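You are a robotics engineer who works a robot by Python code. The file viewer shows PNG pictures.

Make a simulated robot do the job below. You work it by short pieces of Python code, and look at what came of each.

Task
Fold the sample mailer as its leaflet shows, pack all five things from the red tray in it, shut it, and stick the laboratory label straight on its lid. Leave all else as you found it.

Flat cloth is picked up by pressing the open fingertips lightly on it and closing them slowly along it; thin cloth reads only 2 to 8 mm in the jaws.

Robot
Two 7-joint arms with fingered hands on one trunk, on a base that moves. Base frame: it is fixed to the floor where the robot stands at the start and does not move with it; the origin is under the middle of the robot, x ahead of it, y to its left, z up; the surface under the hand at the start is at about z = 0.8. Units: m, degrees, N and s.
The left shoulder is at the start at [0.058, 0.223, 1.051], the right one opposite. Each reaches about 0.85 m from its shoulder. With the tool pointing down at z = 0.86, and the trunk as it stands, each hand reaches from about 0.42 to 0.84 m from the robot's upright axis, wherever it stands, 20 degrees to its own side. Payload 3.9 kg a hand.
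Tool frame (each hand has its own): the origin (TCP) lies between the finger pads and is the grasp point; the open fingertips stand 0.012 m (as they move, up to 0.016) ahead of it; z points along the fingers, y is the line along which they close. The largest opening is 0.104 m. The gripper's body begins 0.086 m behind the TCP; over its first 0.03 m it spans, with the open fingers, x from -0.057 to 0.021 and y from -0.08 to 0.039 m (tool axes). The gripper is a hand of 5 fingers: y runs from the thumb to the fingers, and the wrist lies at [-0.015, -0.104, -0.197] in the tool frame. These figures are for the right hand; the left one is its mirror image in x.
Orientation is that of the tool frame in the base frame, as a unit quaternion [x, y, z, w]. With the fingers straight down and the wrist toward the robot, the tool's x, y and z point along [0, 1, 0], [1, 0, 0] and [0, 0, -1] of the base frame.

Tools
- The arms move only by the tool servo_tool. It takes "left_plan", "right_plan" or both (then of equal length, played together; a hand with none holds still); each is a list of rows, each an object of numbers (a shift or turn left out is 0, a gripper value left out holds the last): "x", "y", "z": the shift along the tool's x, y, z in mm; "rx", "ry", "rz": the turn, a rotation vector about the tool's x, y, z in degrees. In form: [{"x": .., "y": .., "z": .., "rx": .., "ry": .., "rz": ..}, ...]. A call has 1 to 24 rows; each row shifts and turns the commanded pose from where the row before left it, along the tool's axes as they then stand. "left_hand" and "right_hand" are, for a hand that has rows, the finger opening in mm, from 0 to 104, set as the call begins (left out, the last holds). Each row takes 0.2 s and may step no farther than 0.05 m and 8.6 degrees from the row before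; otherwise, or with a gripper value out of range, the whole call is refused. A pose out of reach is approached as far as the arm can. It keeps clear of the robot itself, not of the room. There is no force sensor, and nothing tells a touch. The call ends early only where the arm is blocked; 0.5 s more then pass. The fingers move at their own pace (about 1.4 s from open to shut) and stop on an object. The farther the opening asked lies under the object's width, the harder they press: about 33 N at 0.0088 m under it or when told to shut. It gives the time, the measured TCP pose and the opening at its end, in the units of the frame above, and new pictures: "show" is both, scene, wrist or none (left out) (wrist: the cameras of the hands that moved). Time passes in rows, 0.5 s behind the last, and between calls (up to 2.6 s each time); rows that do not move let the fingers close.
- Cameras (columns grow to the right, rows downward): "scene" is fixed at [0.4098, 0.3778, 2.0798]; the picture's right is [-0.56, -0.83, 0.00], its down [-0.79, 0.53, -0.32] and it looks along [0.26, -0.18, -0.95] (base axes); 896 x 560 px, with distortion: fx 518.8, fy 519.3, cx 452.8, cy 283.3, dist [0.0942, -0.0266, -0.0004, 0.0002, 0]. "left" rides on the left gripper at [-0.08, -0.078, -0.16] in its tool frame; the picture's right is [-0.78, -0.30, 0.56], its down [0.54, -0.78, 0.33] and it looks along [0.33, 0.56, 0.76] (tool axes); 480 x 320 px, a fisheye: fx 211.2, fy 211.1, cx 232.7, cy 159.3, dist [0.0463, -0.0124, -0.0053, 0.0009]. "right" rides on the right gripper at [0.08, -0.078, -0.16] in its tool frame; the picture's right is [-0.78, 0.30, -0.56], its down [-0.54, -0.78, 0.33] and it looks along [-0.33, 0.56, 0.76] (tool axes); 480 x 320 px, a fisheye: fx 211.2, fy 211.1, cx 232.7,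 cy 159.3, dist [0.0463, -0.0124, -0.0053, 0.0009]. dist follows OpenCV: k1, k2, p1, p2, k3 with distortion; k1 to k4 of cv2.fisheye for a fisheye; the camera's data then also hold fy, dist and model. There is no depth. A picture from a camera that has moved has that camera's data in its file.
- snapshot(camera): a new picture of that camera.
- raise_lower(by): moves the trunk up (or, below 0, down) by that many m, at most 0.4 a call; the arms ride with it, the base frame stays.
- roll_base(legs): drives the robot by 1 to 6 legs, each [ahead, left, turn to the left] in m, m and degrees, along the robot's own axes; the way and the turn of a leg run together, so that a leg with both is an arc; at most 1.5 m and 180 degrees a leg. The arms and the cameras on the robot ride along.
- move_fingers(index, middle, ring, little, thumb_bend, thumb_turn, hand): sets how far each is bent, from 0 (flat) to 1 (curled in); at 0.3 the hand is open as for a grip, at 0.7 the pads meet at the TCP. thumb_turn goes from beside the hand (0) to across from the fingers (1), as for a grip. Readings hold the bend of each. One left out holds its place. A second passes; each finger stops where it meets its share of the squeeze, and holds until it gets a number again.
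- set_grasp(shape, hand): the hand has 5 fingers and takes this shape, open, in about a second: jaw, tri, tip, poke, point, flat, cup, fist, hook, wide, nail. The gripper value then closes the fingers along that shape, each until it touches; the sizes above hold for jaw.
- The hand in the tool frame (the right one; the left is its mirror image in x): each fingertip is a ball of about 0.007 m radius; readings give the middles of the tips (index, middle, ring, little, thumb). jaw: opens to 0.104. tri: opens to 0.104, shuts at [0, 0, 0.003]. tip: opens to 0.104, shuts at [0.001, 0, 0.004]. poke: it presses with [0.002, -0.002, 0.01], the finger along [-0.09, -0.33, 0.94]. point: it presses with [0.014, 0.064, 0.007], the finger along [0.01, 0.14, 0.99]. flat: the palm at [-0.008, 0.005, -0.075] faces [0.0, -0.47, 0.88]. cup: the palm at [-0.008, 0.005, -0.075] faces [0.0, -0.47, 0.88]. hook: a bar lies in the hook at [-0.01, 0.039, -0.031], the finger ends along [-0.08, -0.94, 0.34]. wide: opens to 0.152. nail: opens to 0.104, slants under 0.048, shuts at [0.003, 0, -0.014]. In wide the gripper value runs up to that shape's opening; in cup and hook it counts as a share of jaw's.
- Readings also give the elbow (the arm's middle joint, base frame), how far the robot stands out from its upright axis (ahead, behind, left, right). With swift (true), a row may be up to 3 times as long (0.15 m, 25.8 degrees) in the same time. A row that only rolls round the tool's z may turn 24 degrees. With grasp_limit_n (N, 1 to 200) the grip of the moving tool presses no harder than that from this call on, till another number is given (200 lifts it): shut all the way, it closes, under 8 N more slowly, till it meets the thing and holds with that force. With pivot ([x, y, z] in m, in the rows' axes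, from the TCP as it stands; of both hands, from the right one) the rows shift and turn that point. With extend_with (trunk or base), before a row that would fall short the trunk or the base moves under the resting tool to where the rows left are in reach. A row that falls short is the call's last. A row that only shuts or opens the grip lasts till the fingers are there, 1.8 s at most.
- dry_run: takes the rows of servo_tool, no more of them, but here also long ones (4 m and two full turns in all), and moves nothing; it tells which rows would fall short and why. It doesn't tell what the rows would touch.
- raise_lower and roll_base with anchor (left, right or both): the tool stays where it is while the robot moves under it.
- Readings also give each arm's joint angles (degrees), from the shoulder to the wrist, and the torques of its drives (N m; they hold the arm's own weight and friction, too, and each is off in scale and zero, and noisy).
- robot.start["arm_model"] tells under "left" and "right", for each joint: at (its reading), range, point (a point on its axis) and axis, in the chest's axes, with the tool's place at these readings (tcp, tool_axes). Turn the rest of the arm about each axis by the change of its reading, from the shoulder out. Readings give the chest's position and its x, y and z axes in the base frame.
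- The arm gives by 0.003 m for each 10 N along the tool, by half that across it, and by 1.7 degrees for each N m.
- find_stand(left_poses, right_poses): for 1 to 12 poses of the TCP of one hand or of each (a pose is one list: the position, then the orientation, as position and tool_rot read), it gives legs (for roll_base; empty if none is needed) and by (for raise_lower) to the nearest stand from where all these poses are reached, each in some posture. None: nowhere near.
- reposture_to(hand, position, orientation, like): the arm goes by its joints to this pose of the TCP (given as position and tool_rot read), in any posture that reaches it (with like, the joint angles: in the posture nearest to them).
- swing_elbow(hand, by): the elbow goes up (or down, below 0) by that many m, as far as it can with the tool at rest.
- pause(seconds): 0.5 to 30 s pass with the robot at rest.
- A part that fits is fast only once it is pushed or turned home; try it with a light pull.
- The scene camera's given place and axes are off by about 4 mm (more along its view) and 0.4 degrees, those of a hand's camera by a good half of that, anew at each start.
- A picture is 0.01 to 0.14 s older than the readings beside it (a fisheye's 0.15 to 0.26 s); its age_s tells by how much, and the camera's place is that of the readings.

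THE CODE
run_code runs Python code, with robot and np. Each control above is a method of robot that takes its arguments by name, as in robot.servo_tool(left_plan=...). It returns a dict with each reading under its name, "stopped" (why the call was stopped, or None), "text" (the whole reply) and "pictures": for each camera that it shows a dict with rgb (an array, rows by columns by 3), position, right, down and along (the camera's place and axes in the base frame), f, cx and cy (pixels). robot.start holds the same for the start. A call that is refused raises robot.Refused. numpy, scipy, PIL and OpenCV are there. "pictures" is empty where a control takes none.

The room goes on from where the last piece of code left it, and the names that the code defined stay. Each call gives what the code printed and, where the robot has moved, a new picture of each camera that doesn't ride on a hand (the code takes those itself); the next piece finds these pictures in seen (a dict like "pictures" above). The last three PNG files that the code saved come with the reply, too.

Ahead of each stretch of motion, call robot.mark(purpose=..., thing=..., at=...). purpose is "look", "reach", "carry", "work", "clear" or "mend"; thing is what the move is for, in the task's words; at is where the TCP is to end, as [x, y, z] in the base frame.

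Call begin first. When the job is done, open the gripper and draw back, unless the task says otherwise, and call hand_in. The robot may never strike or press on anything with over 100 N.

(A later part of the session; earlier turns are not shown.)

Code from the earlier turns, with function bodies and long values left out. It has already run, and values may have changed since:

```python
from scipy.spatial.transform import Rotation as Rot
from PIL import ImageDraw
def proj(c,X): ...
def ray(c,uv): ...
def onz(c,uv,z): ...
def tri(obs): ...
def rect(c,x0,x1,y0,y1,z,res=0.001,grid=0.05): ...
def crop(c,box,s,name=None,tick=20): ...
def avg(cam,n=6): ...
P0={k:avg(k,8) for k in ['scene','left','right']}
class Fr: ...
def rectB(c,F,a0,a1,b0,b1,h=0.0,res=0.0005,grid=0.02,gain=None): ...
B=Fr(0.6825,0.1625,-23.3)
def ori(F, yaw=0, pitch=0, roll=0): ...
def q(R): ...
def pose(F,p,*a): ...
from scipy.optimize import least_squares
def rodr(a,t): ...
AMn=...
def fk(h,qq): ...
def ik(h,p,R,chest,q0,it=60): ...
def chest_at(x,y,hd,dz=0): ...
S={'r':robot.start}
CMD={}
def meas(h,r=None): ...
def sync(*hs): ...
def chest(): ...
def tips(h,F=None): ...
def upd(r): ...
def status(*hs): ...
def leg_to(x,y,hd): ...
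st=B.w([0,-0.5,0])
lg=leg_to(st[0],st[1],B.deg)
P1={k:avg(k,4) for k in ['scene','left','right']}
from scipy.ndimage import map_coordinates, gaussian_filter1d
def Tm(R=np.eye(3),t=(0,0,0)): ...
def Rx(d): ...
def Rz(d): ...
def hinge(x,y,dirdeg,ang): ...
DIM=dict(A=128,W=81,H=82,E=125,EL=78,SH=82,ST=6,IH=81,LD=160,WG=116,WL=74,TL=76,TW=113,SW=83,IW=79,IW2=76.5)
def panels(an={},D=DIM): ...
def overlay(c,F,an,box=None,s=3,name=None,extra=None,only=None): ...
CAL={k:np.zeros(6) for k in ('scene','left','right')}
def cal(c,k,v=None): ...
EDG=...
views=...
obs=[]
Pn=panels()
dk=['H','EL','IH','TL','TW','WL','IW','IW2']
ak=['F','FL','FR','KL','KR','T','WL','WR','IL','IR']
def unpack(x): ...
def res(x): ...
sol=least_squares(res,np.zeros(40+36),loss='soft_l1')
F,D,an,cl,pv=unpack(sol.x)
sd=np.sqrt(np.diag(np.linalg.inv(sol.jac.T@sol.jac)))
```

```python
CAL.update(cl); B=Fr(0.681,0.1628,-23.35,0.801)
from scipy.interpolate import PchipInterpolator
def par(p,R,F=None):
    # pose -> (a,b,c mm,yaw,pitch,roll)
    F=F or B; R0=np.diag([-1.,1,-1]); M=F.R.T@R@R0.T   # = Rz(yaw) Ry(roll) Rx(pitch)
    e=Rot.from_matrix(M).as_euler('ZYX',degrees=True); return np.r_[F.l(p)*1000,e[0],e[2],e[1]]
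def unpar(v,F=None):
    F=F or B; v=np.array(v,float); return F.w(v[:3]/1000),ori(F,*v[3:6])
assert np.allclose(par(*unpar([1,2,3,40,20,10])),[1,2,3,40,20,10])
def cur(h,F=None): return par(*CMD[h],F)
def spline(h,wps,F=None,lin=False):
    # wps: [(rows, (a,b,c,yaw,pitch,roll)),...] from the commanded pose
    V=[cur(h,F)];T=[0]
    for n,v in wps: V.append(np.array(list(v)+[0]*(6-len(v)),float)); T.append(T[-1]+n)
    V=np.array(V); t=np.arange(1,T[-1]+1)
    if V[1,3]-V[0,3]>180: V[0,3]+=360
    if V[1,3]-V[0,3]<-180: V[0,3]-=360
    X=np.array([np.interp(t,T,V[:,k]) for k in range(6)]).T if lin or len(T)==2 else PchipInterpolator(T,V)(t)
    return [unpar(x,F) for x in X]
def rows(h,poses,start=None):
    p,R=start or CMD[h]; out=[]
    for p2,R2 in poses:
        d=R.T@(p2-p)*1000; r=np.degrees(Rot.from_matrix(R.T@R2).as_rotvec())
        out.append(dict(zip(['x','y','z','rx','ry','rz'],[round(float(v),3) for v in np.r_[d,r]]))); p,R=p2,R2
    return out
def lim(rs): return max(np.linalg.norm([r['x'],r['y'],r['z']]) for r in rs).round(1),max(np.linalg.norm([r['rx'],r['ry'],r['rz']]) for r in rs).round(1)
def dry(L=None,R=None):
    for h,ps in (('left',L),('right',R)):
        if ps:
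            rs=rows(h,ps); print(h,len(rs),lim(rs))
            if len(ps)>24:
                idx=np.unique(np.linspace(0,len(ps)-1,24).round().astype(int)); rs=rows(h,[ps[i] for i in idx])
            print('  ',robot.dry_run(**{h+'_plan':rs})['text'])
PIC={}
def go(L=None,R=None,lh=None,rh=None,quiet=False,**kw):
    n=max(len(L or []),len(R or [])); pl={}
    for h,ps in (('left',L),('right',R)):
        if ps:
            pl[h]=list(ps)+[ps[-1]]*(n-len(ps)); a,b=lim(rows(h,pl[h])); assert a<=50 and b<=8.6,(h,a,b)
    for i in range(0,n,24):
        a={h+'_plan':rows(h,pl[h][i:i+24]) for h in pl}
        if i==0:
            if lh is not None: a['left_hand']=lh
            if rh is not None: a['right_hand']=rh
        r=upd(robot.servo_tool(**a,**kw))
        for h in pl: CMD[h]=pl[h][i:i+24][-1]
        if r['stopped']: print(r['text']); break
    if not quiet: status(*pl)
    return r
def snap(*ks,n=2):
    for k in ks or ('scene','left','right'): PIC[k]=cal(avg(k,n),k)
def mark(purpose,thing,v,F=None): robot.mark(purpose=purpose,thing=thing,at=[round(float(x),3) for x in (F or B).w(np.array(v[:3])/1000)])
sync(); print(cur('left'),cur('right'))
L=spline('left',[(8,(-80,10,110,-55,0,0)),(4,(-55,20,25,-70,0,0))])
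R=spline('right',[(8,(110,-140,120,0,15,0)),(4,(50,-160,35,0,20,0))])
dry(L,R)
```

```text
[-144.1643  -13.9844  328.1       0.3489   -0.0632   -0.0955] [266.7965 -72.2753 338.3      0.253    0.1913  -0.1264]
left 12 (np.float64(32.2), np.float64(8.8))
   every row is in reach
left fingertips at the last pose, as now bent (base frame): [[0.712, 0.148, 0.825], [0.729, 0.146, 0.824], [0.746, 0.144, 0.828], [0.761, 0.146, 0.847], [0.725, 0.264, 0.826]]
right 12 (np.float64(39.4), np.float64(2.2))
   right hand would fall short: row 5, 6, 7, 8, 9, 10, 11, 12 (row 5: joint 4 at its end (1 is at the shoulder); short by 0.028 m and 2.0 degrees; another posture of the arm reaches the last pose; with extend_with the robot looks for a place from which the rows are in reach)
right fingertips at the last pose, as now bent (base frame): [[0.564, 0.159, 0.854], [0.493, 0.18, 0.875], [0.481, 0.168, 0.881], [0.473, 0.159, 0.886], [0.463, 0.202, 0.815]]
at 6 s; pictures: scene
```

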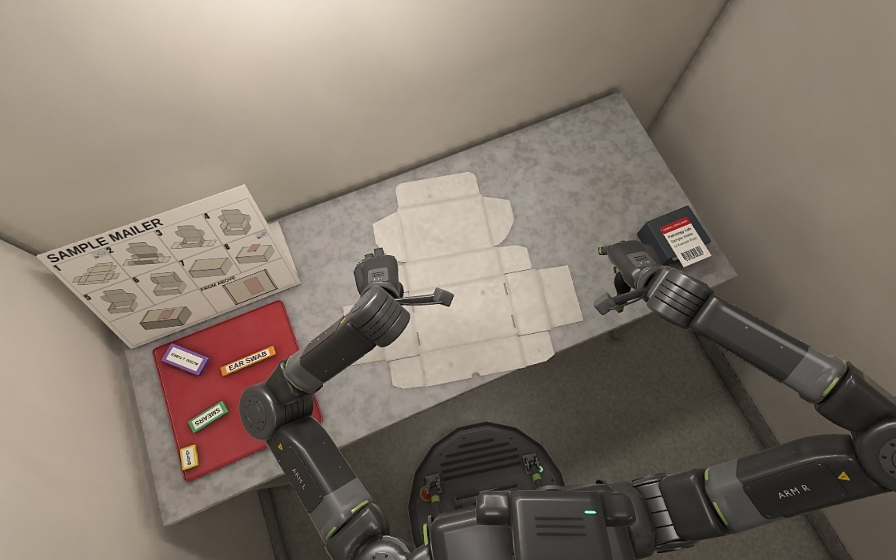

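```python
L=spline('left',[(9,(-80,10,110,-52,0,0)),(4,(-55,20,25,-70,0,0))])
R=spline('right',[(8,(140,-85,130,0,10,0)),(5,(45,-157,32,0,20,0))])
t=robot.dry_run(right_plan=rows('right',R))['text']; print(t)
if 'every row' in t:
    mark('reach','floor and front wall of the sample mailer',(45,-157,32))
    go(L,R,rh=32); print(S['r']['right_fingertips'],tips('right'),tips('left'))
    snap(); crop(PIC['left'],(0,0,480,320),3,'a.png'); crop(PIC['right'],(120,100,330,290),6,'b.png')
```

```text
right hand would fall short: row 10, 11, 12, 13 (row 10: joint 1, 2 at its end (1 is at the shoulder); short by 0.029 m and 2.0 degrees; another posture of the arm reaches the last pose; with extend_with the robot looks for a place from which the rows are in reach)
right fingertips at the last pose, as now bent (base frame): [[0.569, 0.162, 0.851], [0.498, 0.183, 0.872], [0.486, 0.171, 0.878], [0.478, 0.162, 0.883], [0.468, 0.206, 0.812]]
at 6 s; pictures: scene
```

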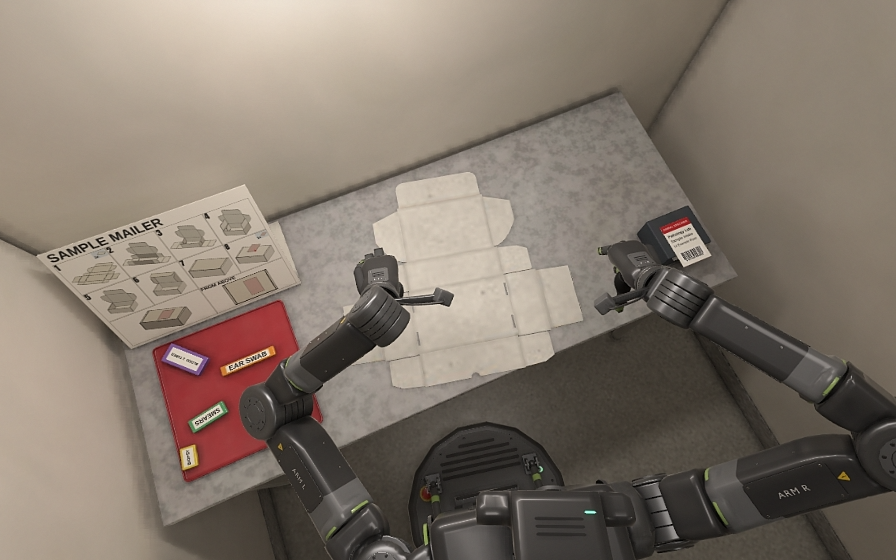

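```python
rng=np.random.default_rng(0)
def margin(h,qq): m=AMn[h]['rg']; return np.minimum(qq-m[:,0],m[:,1]-qq).min()
def postures(h,v,F=None,n=120,ch=None,show=12):
    p,R=unpar(v,F); m=AMn[h]['rg']; out=[]
    for i in range(n):
        qq,e,el,wr=ik(h,p,R,ch or chest(),rng.uniform(m[:,0],m[:,1]))
        if e<1e-3 and not any(abs(qq-o[0]).max()<18 for o in out): out.append((qq,el,wr))
    out.sort(key=lambda o:-margin(h,o[0]))
    for qq,el,wr in out[:show]: print(qq.round(),'marg',round(margin(h,qq)),'elb',(B.l(el)*1000).round(),'wr',(B.l(wr)*1000).round())
    return out
for v in [(45,-157,32,0,20,0),(45,-20,60,0,0,0),(290,0,15,90,20,0),(190,130,15,90,20,0)]:
    print(v); postures('right',v,show=7)
```

```text
(45, -157, 32, 0, 20, 0)
[  -2.   10.  -48.  134.  142.   82. -139.] marg 10 elb [ 263. -491.   33.] wr [  60. -322.  182.]
[  33.   27.  -80.  134.  -23. -103.   76.] marg 10 elb [ 352. -319.   99.] wr [  60. -323.  182.]
[ 11.  19. -60. 134. -33. -92.  55.] marg 10 elb [ 314. -420.   47.] wr [  60. -323.  182.]
[-12.  -1. -40. 134. -40. -72.  29.] marg 10 elb [ 206. -546.   38.] wr [  60. -323.  182.]
[  94.    5. -136.  134.   21. -104.  145.] marg 10 elb [ 239. -147.  352.] wr [  60. -323.  182.]
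[ -21.  -12.  -33.  134.  140.   62. -164.] marg 8 elb [ 144. -587.   60.] wr [  60. -322.  182.]
[  95.    4. -137.  134. -158.  103.  -34.] marg 6 elb [ 233. -147.  358.] wr [  60. -323.  182.]
(45, -20, 60, 0, 0, 0)
[ 70.  27. -82. 109.  34. -87.  80.] marg 28 elb [ 354. -196.  245.] wr [  60. -124.  257.]
[  87.   27. -102.  109. -138.   77.  -87.] marg 26 elb [ 351. -175.  324.] wr [  60. -124.  257.]
[ 106.   19. -125.  109.   50.  -62.  108.] marg 22 elb [ 313. -165.  420.] wr [  60. -124.  257.]
[ 109.   17. -128.  109. -129.   59.  -70.] marg 19 elb [ 303. -166.  433.] wr [  60. -124.  257.]
[ 50.  20. -58. 109.  19. -96.  61.] marg 19 elb [ 320. -238.  152.] wr [  60. -124.  257.]
[  35.    8.  -39.  109.    3. -100.   40.] marg 15 elb [ 253. -288.   90.] wr [  60. -124.  257.]
[ 24. -10. -22. 109. -16. -98.  17.] marg 13 elb [ 155. -340.   67.] wr [  60. -124.  257.]
(290, 0, 15, 90, 20, 0)
[ 67.  51. -82.  56. -37.  75.  77.] marg 40 elb [ 463. -271.  265.] wr [456.  15. 165.]
[ 58.  49. -62.  56. 130. -80. -98.] marg 34 elb [ 457. -280.  235.] wr [455.  15. 165.]
[ 56.  48. -58.  56. -53.  81.  83.] marg 34 elb [ 454. -281.  228.] wr [456.  15. 165.]
[  86.   48. -121.   56.   -9.   70.   64.] marg 26 elb [ 455. -245.  320.] wr [456.  15. 165.]
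[ 47.  42. -34.  56. 109. -90. -93.] marg 25 elb [ 433. -286.  190.] wr [455.  15. 165.]
[ 46.  41. -31.  56. -73.  91.  88.] marg 24 elb [ 429. -286.  185.] wr [456.  15. 165.]
[  68.   51.  -84.   56.  144.  -75. -104.] marg 20 elb [ 463. -270.  268.] wr [455.  15. 165.]
(190, 130, 15, 90, 20, 0)
at 6 s; pictures: none, as the robot has not moved
```

```python
def jpath(h,q0,q1,n=8):
    cp,cR=chest()
    for t in np.linspace(0,1,n+1):
        P_,R_,pts,_=fk(h,np.array(q0)*(1-t)+np.array(q1)*t); print(par(cp+cR@P_,cR@R_).round(),(B.l(cp+cR@pts[3])*1000).round())
v=(90,-120,110,0,15,0)
qq,e,el,wr=ik('right',*unpar(v),chest(),[45,30,-75,128,0,-100,70]); print(qq,e,margin('right',qq))
jpath('right',S['r']['right_joint angles'],qq)
```

```text
[  46.9576   33.1298  -67.2979  140.9359    4.8623 -107.4109   72.6763] 5.885341337989237e-07 3.0641001793590874
[266. -74. 340.   0.   0.  -0.] [ 464. -417.  573.]
[352. -89. 297.  -9.  -1.  -2.] [ 508. -445.  519.]
[ 399. -108.  237.  -16.   -3.   -2.] [ 537. -459.  453.]
[ 406. -122.  173.  -19.   -5.   -3.] [ 550. -458.  383.]
[ 378. -127.  118.  -18.   -6.   -3.] [ 546. -440.  313.]
[ 323. -122.   81.  -16.   -5.   -3.] [ 526. -408.  252.]
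[ 251. -115.   68.  -11.   -1.   -3.] [ 492. -366.  204.]
[ 170. -112.   79.   -6.    6.   -2.] [ 444. -318.  172.]
[  90. -120.  110.    0.   15.    0.] [ 386. -271.  159.]
at 6 s; pictures: none, as the robot has not moved
```

```python
def repo(h,v,like,F=None):
    p,R=unpar(v,F); qq,e,el,wr=ik(h,p,R,chest(),like)
    r=upd(robot.reposture_to(hand=h,position=[float(x) for x in p],orientation=[float(x) for x in q(R)],like=[float(x) for x in qq])); CMD[h]=(p,R); status(h); return r
mark('reach','front wall of the sample mailer',(45,-157,32))
repo('right',(85,-120,100,0,15,0),[47,33,-67,140,5,-105,72])
L=spline('left',[(9,(-80,10,110,-52,0,0)),(4,(-55,20,25,-70,0,0))])
R=spline('right',[(8,(45,-157,32,0,20,0))])
t=robot.dry_run(right_plan=rows('right',R))['text']; print(t)
if 'every row' in t:
    go(L,R,rh=32); print(S['r']['right_fingertips'],tips('right'),tips('left'))
    snap(); crop(PIC['left'],(0,0,480,320),3,'a.png'); crop(PIC['right'],(120,100,330,290),6,'b.png')
```

```text
t 10.5 base [0.2237, 0.3622, -23.0] chest [0.2087, 0.3661, 1.1615]
right tcp [  85.6 -119.3  100.3] err [0.6 0.7 0.3] rot [ 0.2 -0.1  0.1] open 0.1039 nail 
   q [46.4, 32.4, -69.0, 140.0, 3.1, -107.0, 73.5] tau [11.0, 1.47, 5.41, 3.21, -0.9, 0.13, 0.2] elb [ 383. -269.  157.]
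every row is in reach
right fingertips at the last pose, as now bent (base frame): [[0.57, 0.162, 0.851], [0.497, 0.183, 0.876], [0.486, 0.171, 0.882], [0.478, 0.162, 0.888], [0.468, 0.206, 0.811]]
t 14.3 base [0.2237, 0.3622, -23.0] chest [0.2101, 0.3673, 1.159]
left tcp [-54.6  21.2  26.9] err [0.4 1.2 1.9] rot [-0.1  0.  -0.1] open 0.1036 jaw 
   q [58.2, 27.7, -59.6, 83.9, 74.3, -63.8, -27.0] tau [15.52, -0.83, 6.3, 5.07, 0.33, 0.48, 0.2] elb [-360. -227.  195.]
right tcp [  44.5 -157.    31.7] err [-0.5 -0.  -0.3] rot [ 0.3 -0.   0.2] open 0.0318 nail 
   q [38.8, 26.9, -85.2, 134.4, -19.4, -105.5, 80.4] tau [9.69, 0.2, 4.73, 4.06, -0.95, 0.11, 0.14] elb [ 352. -296.  113.]
[[0.0024, 0.0226, -0.0131], [-0.0089, -0.0047, -0.0472], [-0.0247, -0.0073, -0.0554], [-0.0371, -0.0075, -0.0626], [0.0015, -0.0244, -0.0153]] [[  42.1406 -140.1652   51.6552]
 [  53.3419 -177.3987   74.5459]
 [  69.1298 -182.6581   81.3813]
 [  81.5252 -185.3109   88.0863]
 [  42.9018 -185.1563   37.876 ]] [[   2.0682   35.8044   24.216 ]
 [  -3.2794   51.844    22.8179]
 [  -8.2366   68.2395   26.9209]
 [ -15.2015   81.0218   45.6175]
 [-110.0725    0.3181   25.0815]]
at 14 s; pictures: scene, a.png, b.png
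```

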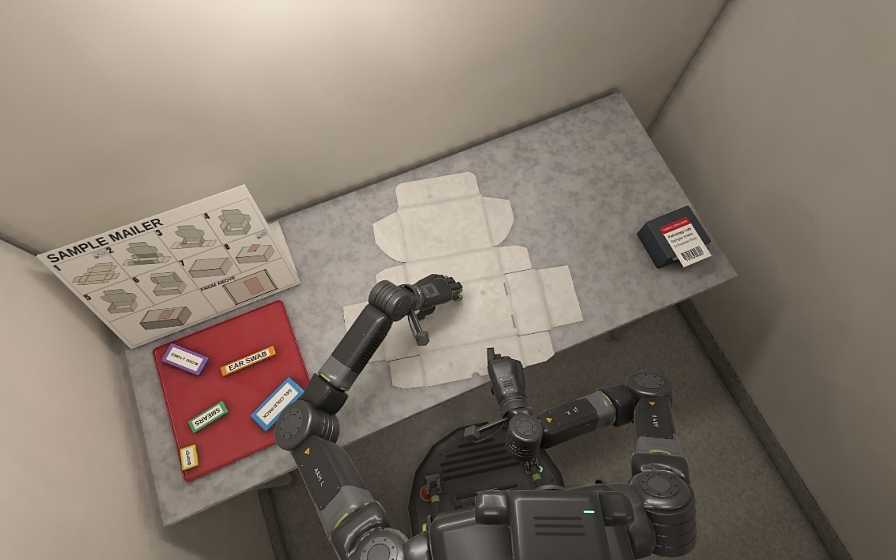

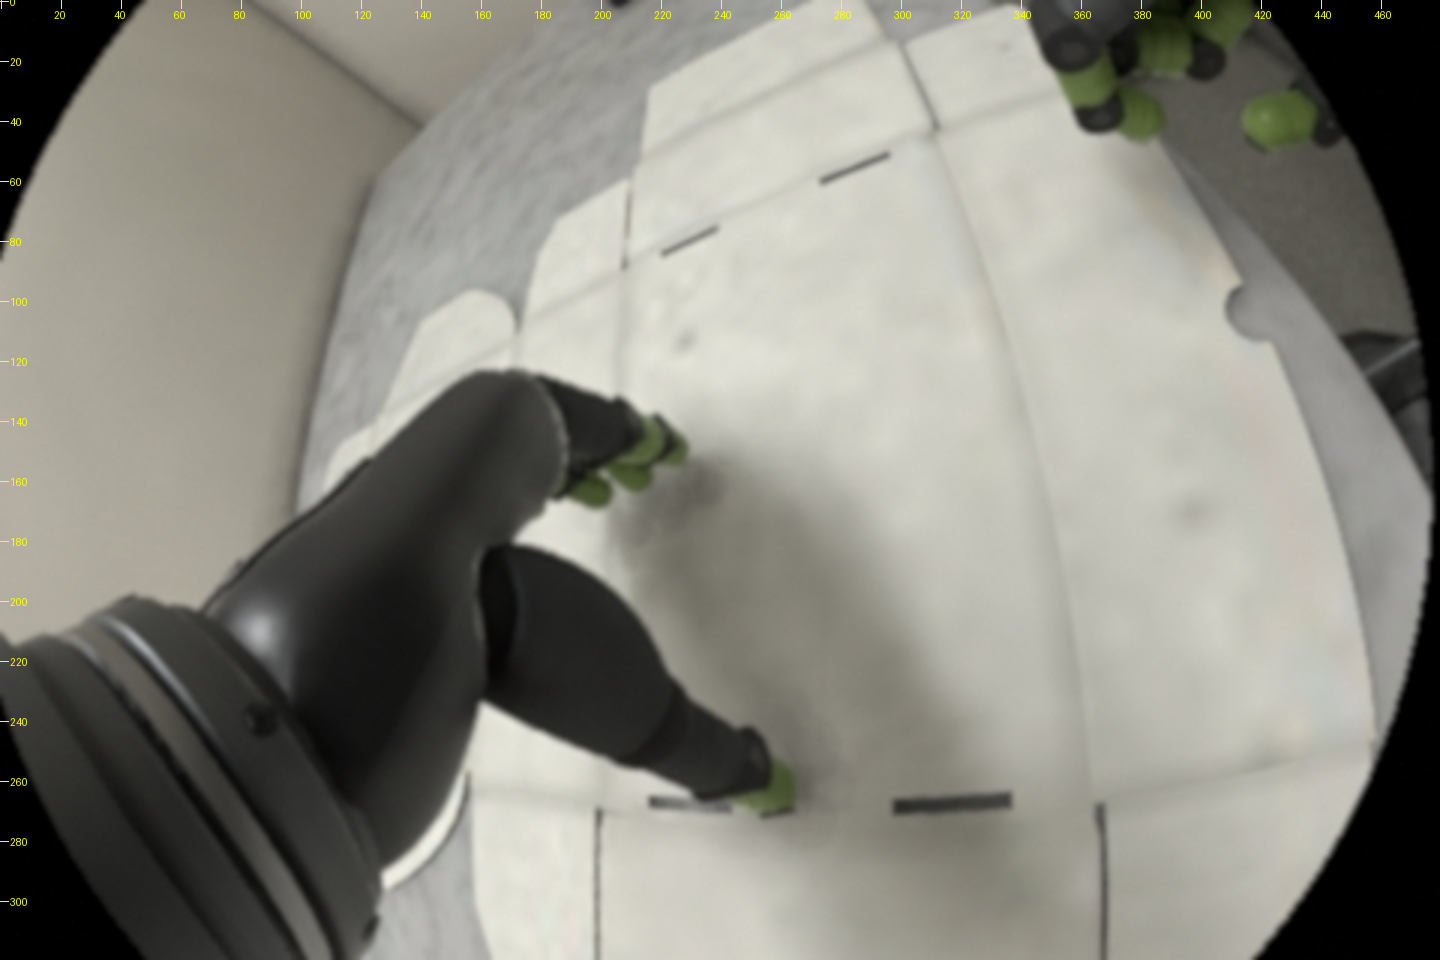

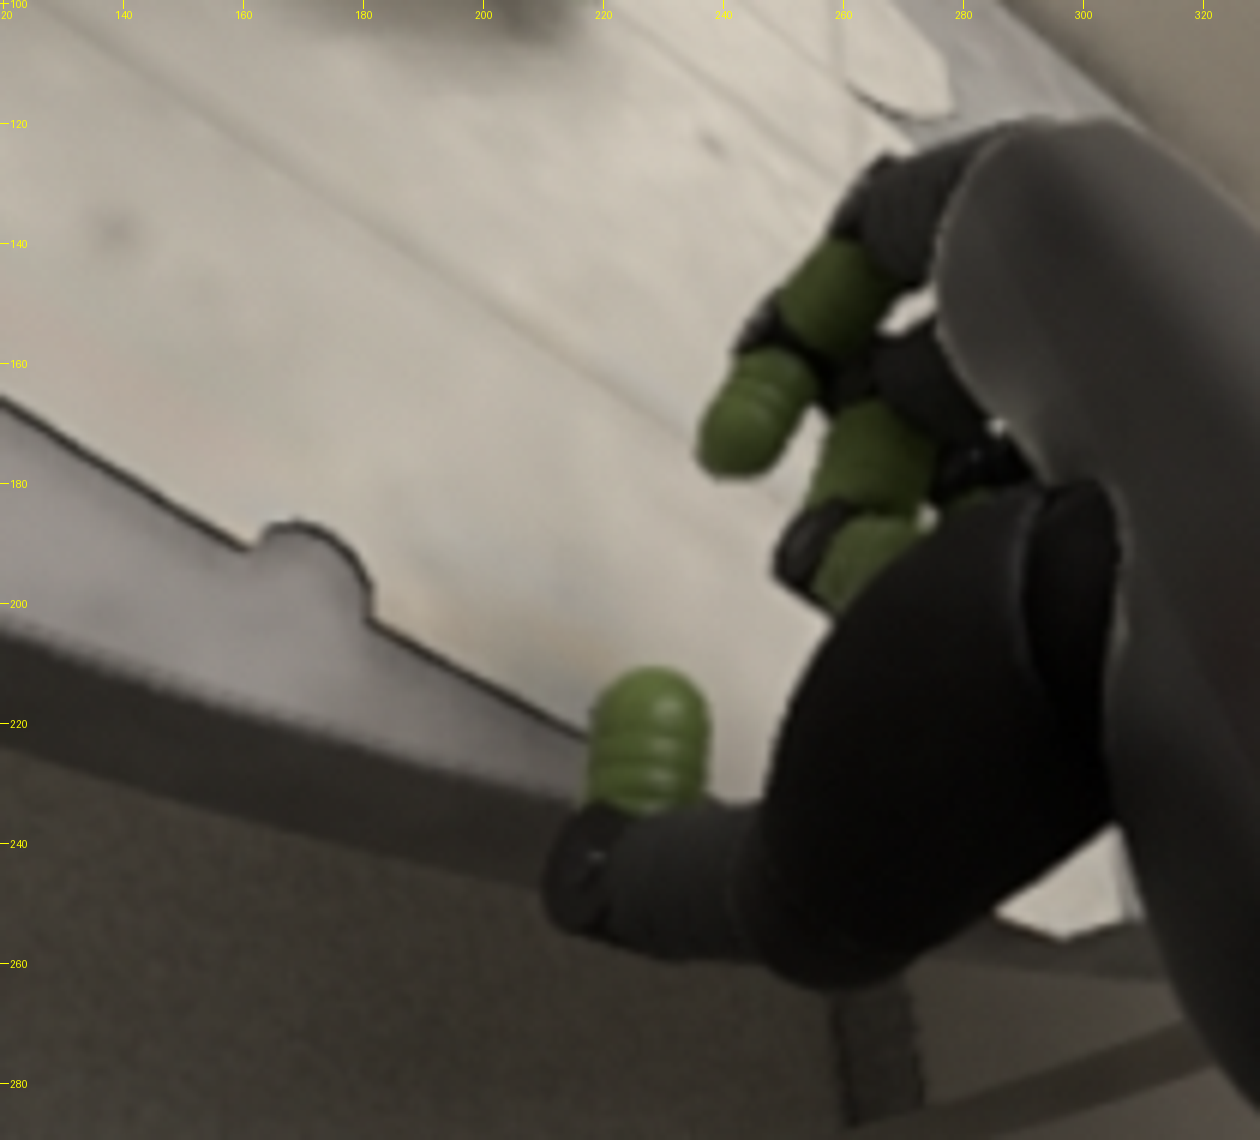

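```python
snap(n=6)
Tw=B.w(tips('right')/1000)
overlay(PIC['left'],B,{},(330,0,460,110),10,'a.png',extra=Tw)
overlay(PIC['right'],B,{},(120,100,330,290),6,'b.png',extra=Tw)
overlay(PIC['left'],B,{},None,3,'c.png',extra=B.w(tips('left')/1000))
print(proj(PIC['left'],Tw),proj(PIC['right'],Tw))
```

```text
[[381.4285  40.6593]
 [410.1241   2.7924]
 [404.4292 -13.3758]
 [398.3329 -25.891 ]
 [423.1041  40.9851]] [[242.1039 173.0588]
 [270.2225 197.1426]
 [291.2473 207.2398]
 [308.3682 212.515 ]
 [228.5067 219.8559]]
at 14 s; pictures: a.png, b.png, c.png
```

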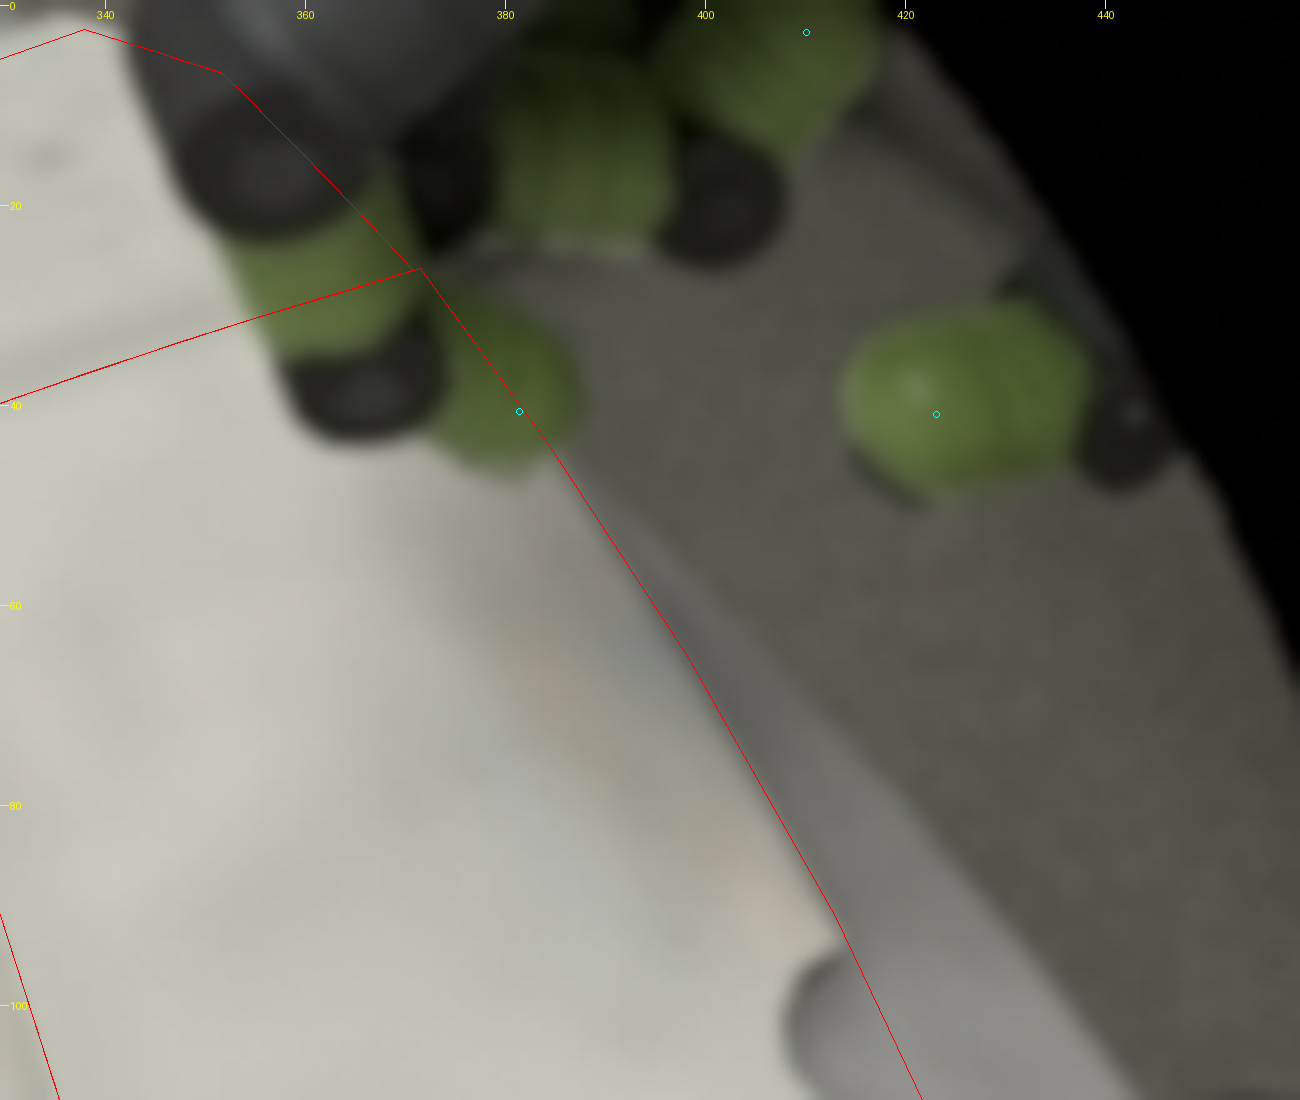

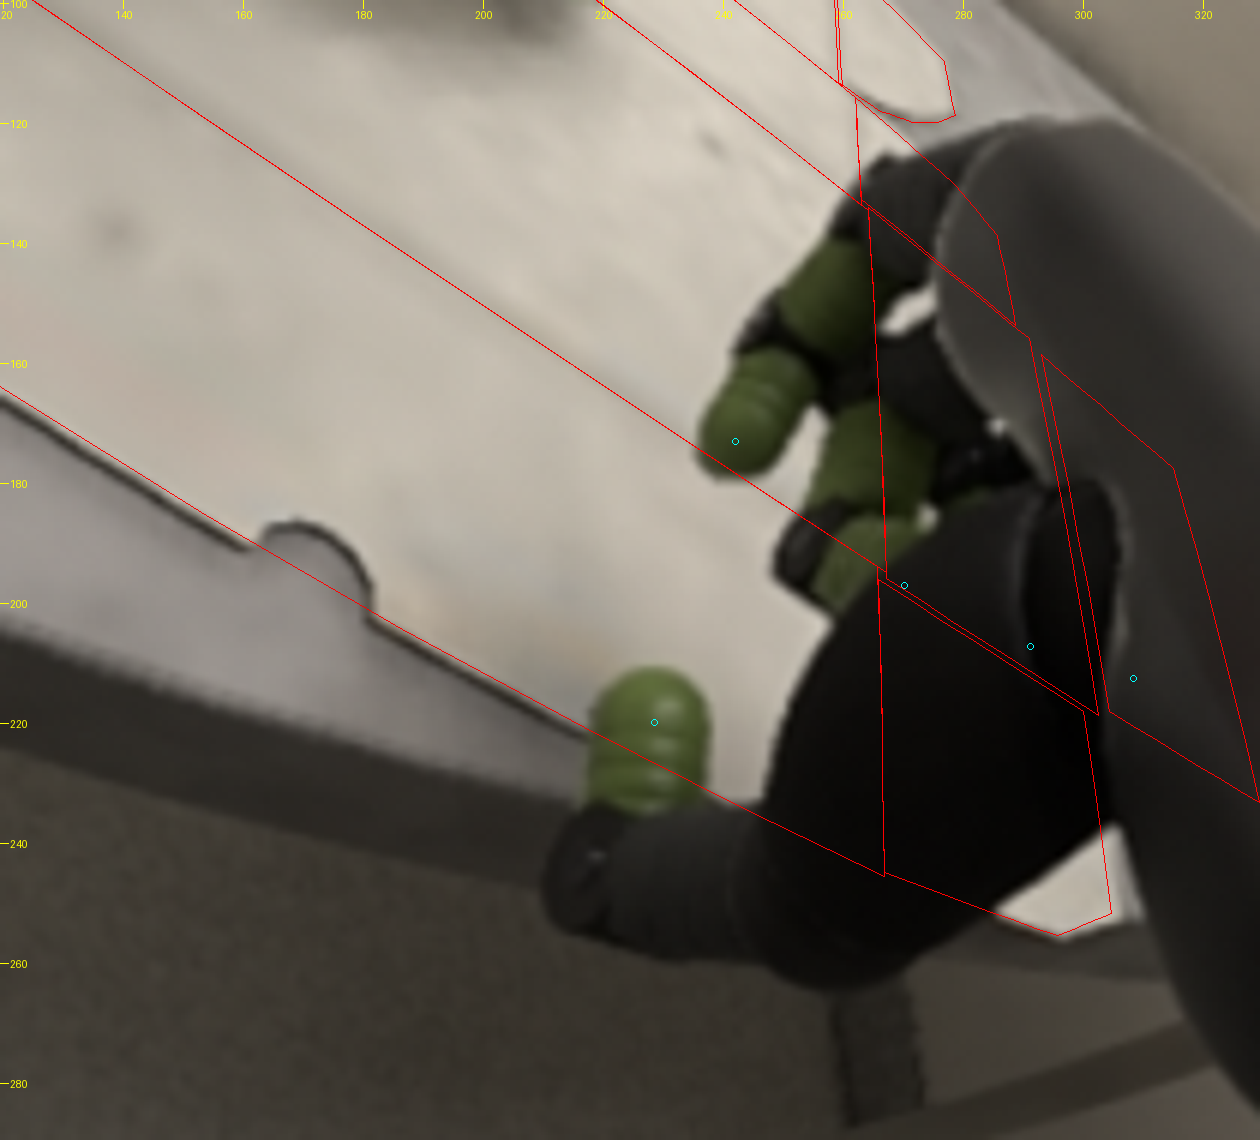

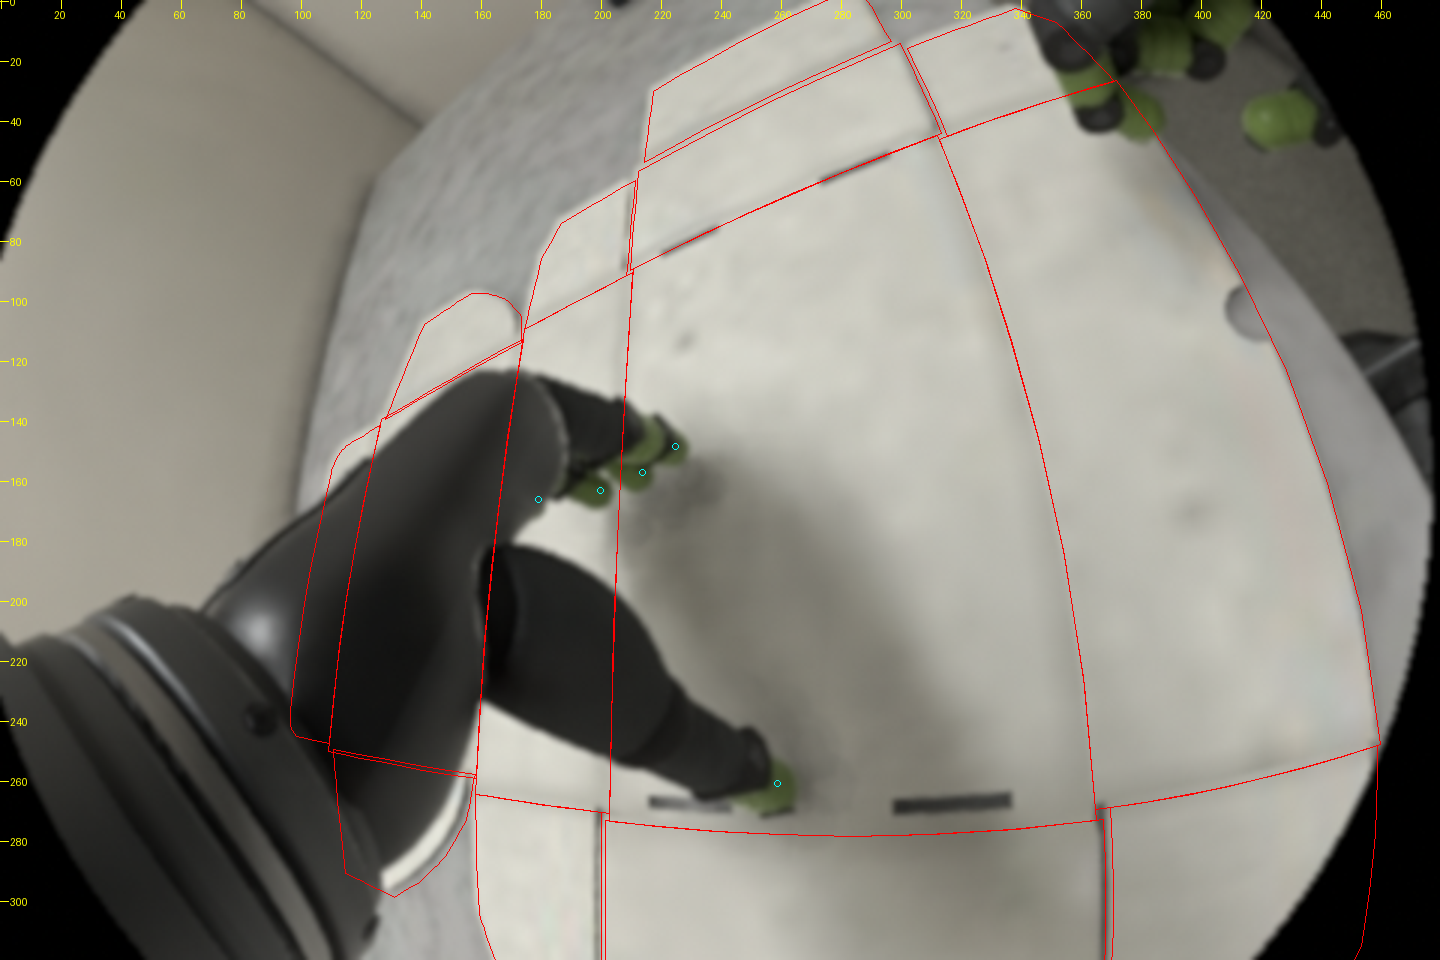

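```python
p,R=meas('right'); tl=lambda X:((X-p)@R*1000).round(1)
for n,a,b in [('thumb tip',(422.5,39.5),(228.5,220)),('thumb IP cap',(441.5,43.5),(216,245)),('index tip',(380.5,40),(242,173)),('index DIP cap',(366,38),(246,153)),('index PIP cap',(356,15),(262,133))]:
    X,e=tri([(PIC['left'],a),(PIC['right'],b)]); print(n,tl(X),e)
def onplane(c,uv,p0,n):
    d=ray(c,uv)[0]; return c['position']+d*((p0-c['position'])@n)/(d@n)
for uv in [(414.5,45),(417,48),(421.5,50.3),(413.5,39),(424,49.5),(423,30)]:
    print(uv,[tl(onplane(PIC['left'],uv,p+R[:,0]*x,R[:,0])) for x in (0.0015,0.006)])
print(tl(PIC['left']['position']))
```

```text
thumb tip [  1.  -24.3 -15.7] [array([0.4, 0.7]), array([ 0.9, -0.1])]
thumb IP cap [  4.5 -47.4 -16.6] [array([0.4, 0.8]), array([ 1.1, -0. ])]
index tip [  2.  23. -13.] [array([0.2, 0.5]), array([ 0.5, -0. ])]
index DIP cap [  7.5  40.7 -18.6] [array([0.4, 0.8]), array([ 0.7, -0.1])]
index PIP cap [  9.2  53.5 -40.2] [array([0.8, 1.6]), array([ 1.4, -0.3])]
(414.5, 45) [array([  1.5, -15.9,  -9.6]), array([  6. , -11.6, -13.1])]
(417, 48) [array([  1.5, -20.5,  -6.3]), array([  6. , -16. ,  -9.9])]
(421.5, 50.3) [array([  1.5, -27.4,  -4. ]), array([  6. , -22.7,  -7.7])]
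(413.5, 39) [array([  1.5, -12. , -16.4]), array([  6. ,  -7.7, -19.6])]
(424, 49.5) [array([  1.5, -30.2,  -5.3]), array([  6. , -25.3,  -8.9])]
(423, 30) [array([  1.5, -19.1, -27.4]), array([  6. , -14.6, -30.3])]
[ 144.6  123.1 -119.6]
at 14 s; pictures: none, as the robot has not moved
```

```python
L=spline('left',[(3,(-55,20,12,-70,0,0)),(3,(-55,20,7,-70,0,0))])
R=spline('right',[(4,(45,-149,3,0,8,0)),(3,(45,-149,-4,0,8,0))])
mark('reach','front wall of the sample mailer',(45,-149,-5))
go(L,R); print(S['r']['right_fingertips'],tips('right'),S['r']['left_fingertips'],tips('left'),sep='\n')
snap('left','right',n=4); Tw=B.w(tips('right')/1000)
overlay(PIC['left'],B,{},(330,0,460,110),10,'a.png',extra=Tw)
overlay(PIC['right'],B,{},(160,150,290,270),9,'b.png',extra=Tw)
```

```text
t 16.1 base [0.2236, 0.3622, -23.0] chest [0.2087, 0.3656, 1.1601]
left tcp [-54.9  20.2  11.8] err [0.1 0.2 4.8] rot [-0.9  0.1 -0.3] open 0.1032 jaw 
   q [56.7, 27.5, -59.6, 82.7, 74.1, -61.9, -28.8] tau [12.32, 0.24, 4.58, 3.98, 0.02, 0.26, 0.21] elb [-359. -229.  187.]
right tcp [  45.9 -149.    -3.5] err [ 0.9 -0.   0.5] rot [-0.2  0.1  0.1] open 0.0318 nail 
   q [37.7, 27.4, -77.9, 128.7, -4.9, -100.1, 78.8] tau [10.74, -0.42, 5.42, 4.55, -0.77, 0.03, 0.15] elb [ 357. -300.  113.]
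[[0.0024, 0.0226, -0.0131], [-0.0089, -0.0047, -0.0472], [-0.0247, -0.0073, -0.0554], [-0.0371, -0.0075, -0.0626], [0.0015, -0.0244, -0.0153]]
[[  43.5965 -128.4913   12.6857]
 [  54.8939 -160.3867   42.5326]
 [  70.7027 -164.1598   50.2452]
 [  83.1155 -165.4079   57.3166]
 [  44.3875 -175.3283    8.1782]]
[[-0.0058, 0.0582, 0.0028], [0.0108, 0.0582, 0.0045], [0.0282, 0.0597, 0.0001], [0.0426, 0.0576, -0.0186], [-0.0005, -0.0593, 0.0017]]
[[   1.7413   34.9218    9.9136]
 [  -3.9824   50.5082    8.2542]
 [  -8.6621   67.3168   12.7198]
 [ -15.8817   79.9533   31.4189]
 [-110.3288   -0.7891    9.1542]]
at 16 s; pictures: scene, a.png, b.png
```

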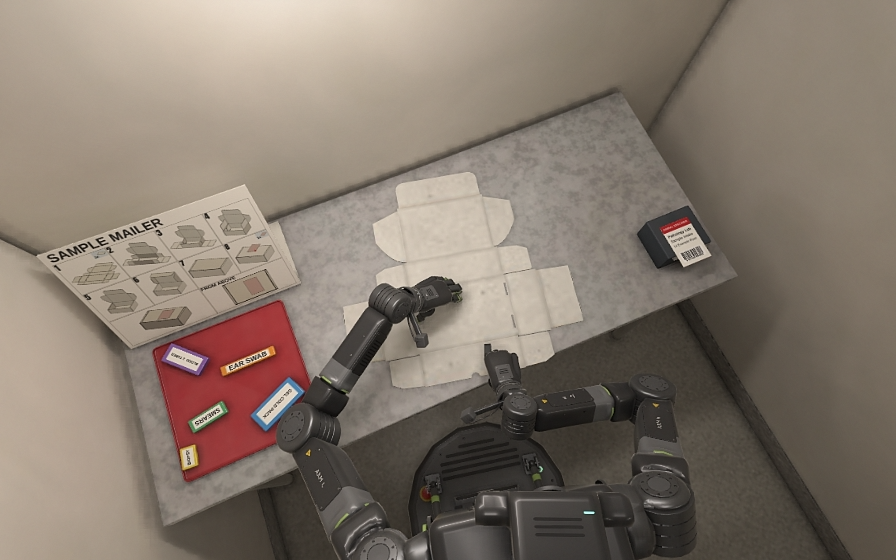

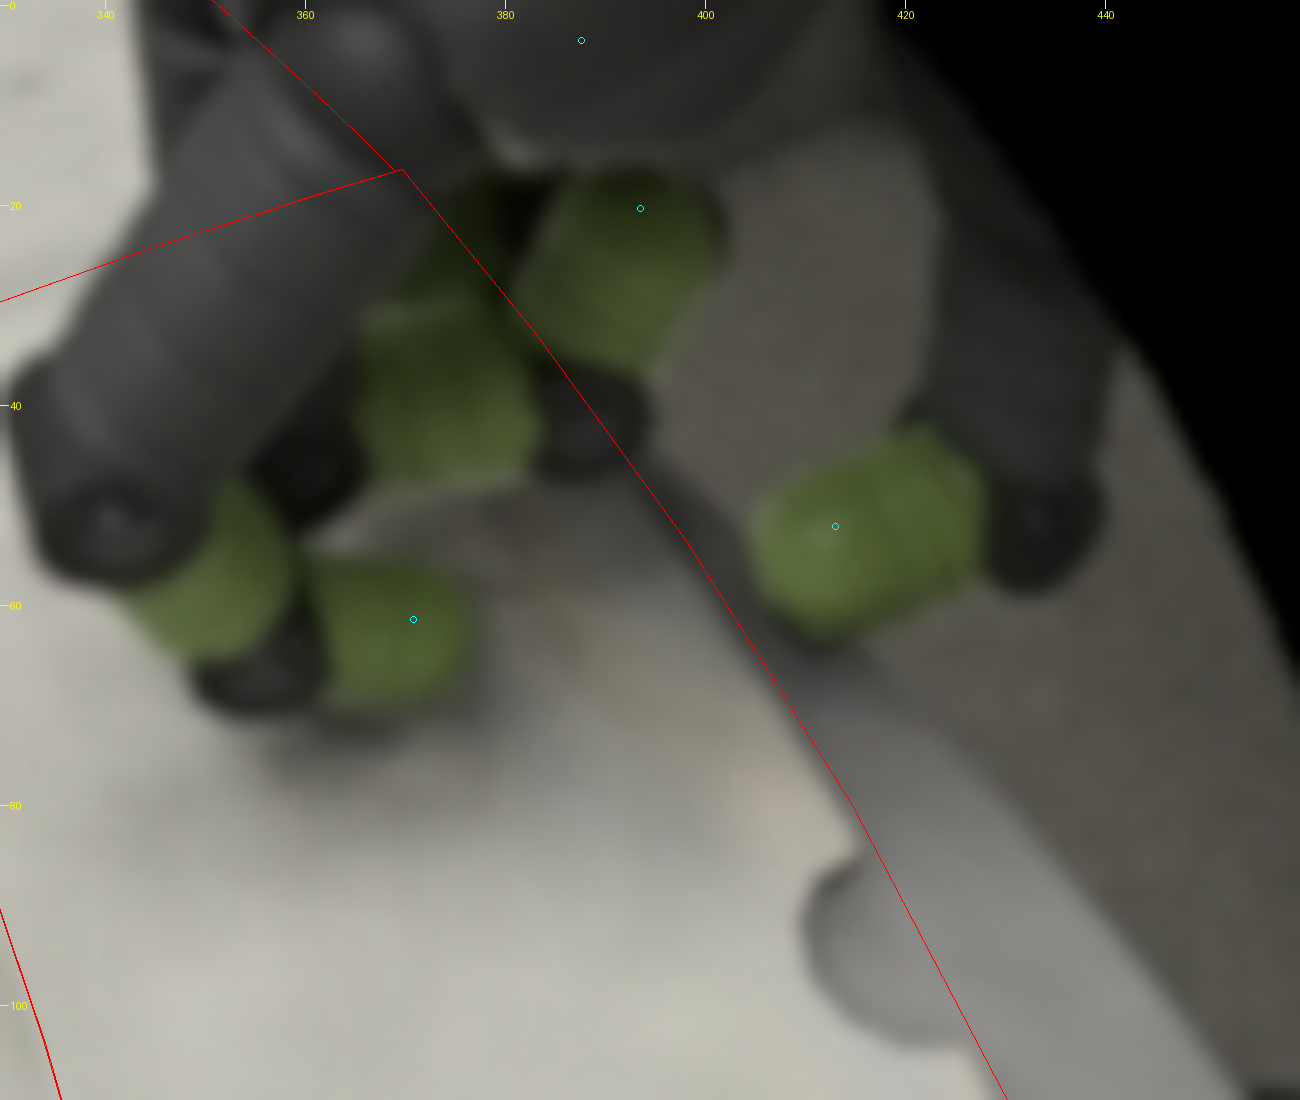

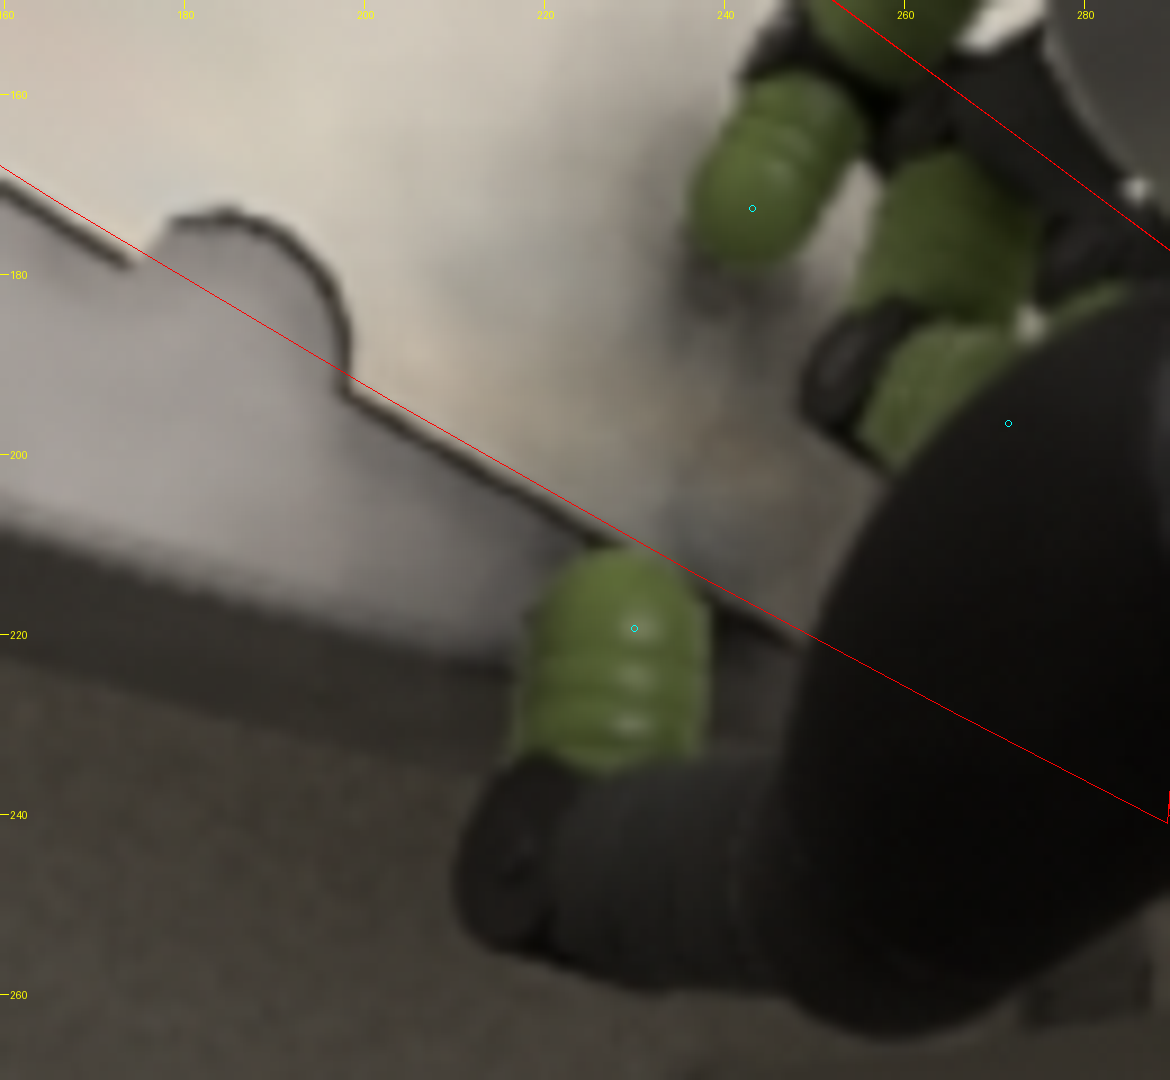

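```python
mark('work','front wall of the sample mailer',(45,-140,-5.5))
R=spline('right',[(1,(45,-149,-5.5,0,8,0)),(2,(45,-143,-5.5,0,8,0)),(2,(45,-140,-5.5,0,8,0))],lin=True)
go(None,R); print(S['r']['right_fingertips'],tips('right'),sep='\n')
snap('left','right',n=4); Tw=B.w(tips('right')/1000)
overlay(PIC['left'],B,{},(330,0,460,110),10,'a.png',extra=Tw)
overlay(PIC['right'],B,{},(160,150,290,270),9,'b.png',extra=Tw)
```

```text
t 17.6 base [0.2236, 0.3622, -23.0] chest [0.2083, 0.3657, 1.1605]
right tcp [  45.9 -141.7   -4.5] err [ 0.9 -1.7  1. ] rot [-0.   0.1  0.1] open 0.0324 nail 
   q [39.0, 27.5, -77.9, 127.5, -3.3, -99.1, 79.1] tau [11.47, -0.03, 5.63, 3.42, -1.05, 0.13, 0.19] elb [ 356. -295.  117.]
[[0.0024, 0.0226, -0.0131], [-0.0089, -0.0047, -0.0472], [-0.0247, -0.0073, -0.0554], [-0.0371, -0.0075, -0.0626], [0.0015, -0.0244, -0.0153]]
[[  43.5951 -121.1459   11.6276]
 [  54.8743 -152.9591   41.569 ]
 [  70.6786 -156.7114   49.301 ]
 [  83.0873 -157.9404   56.3829]
 [  44.3868 -167.9952    7.2501]]
at 18 s; pictures: scene, a.png, b.png
```

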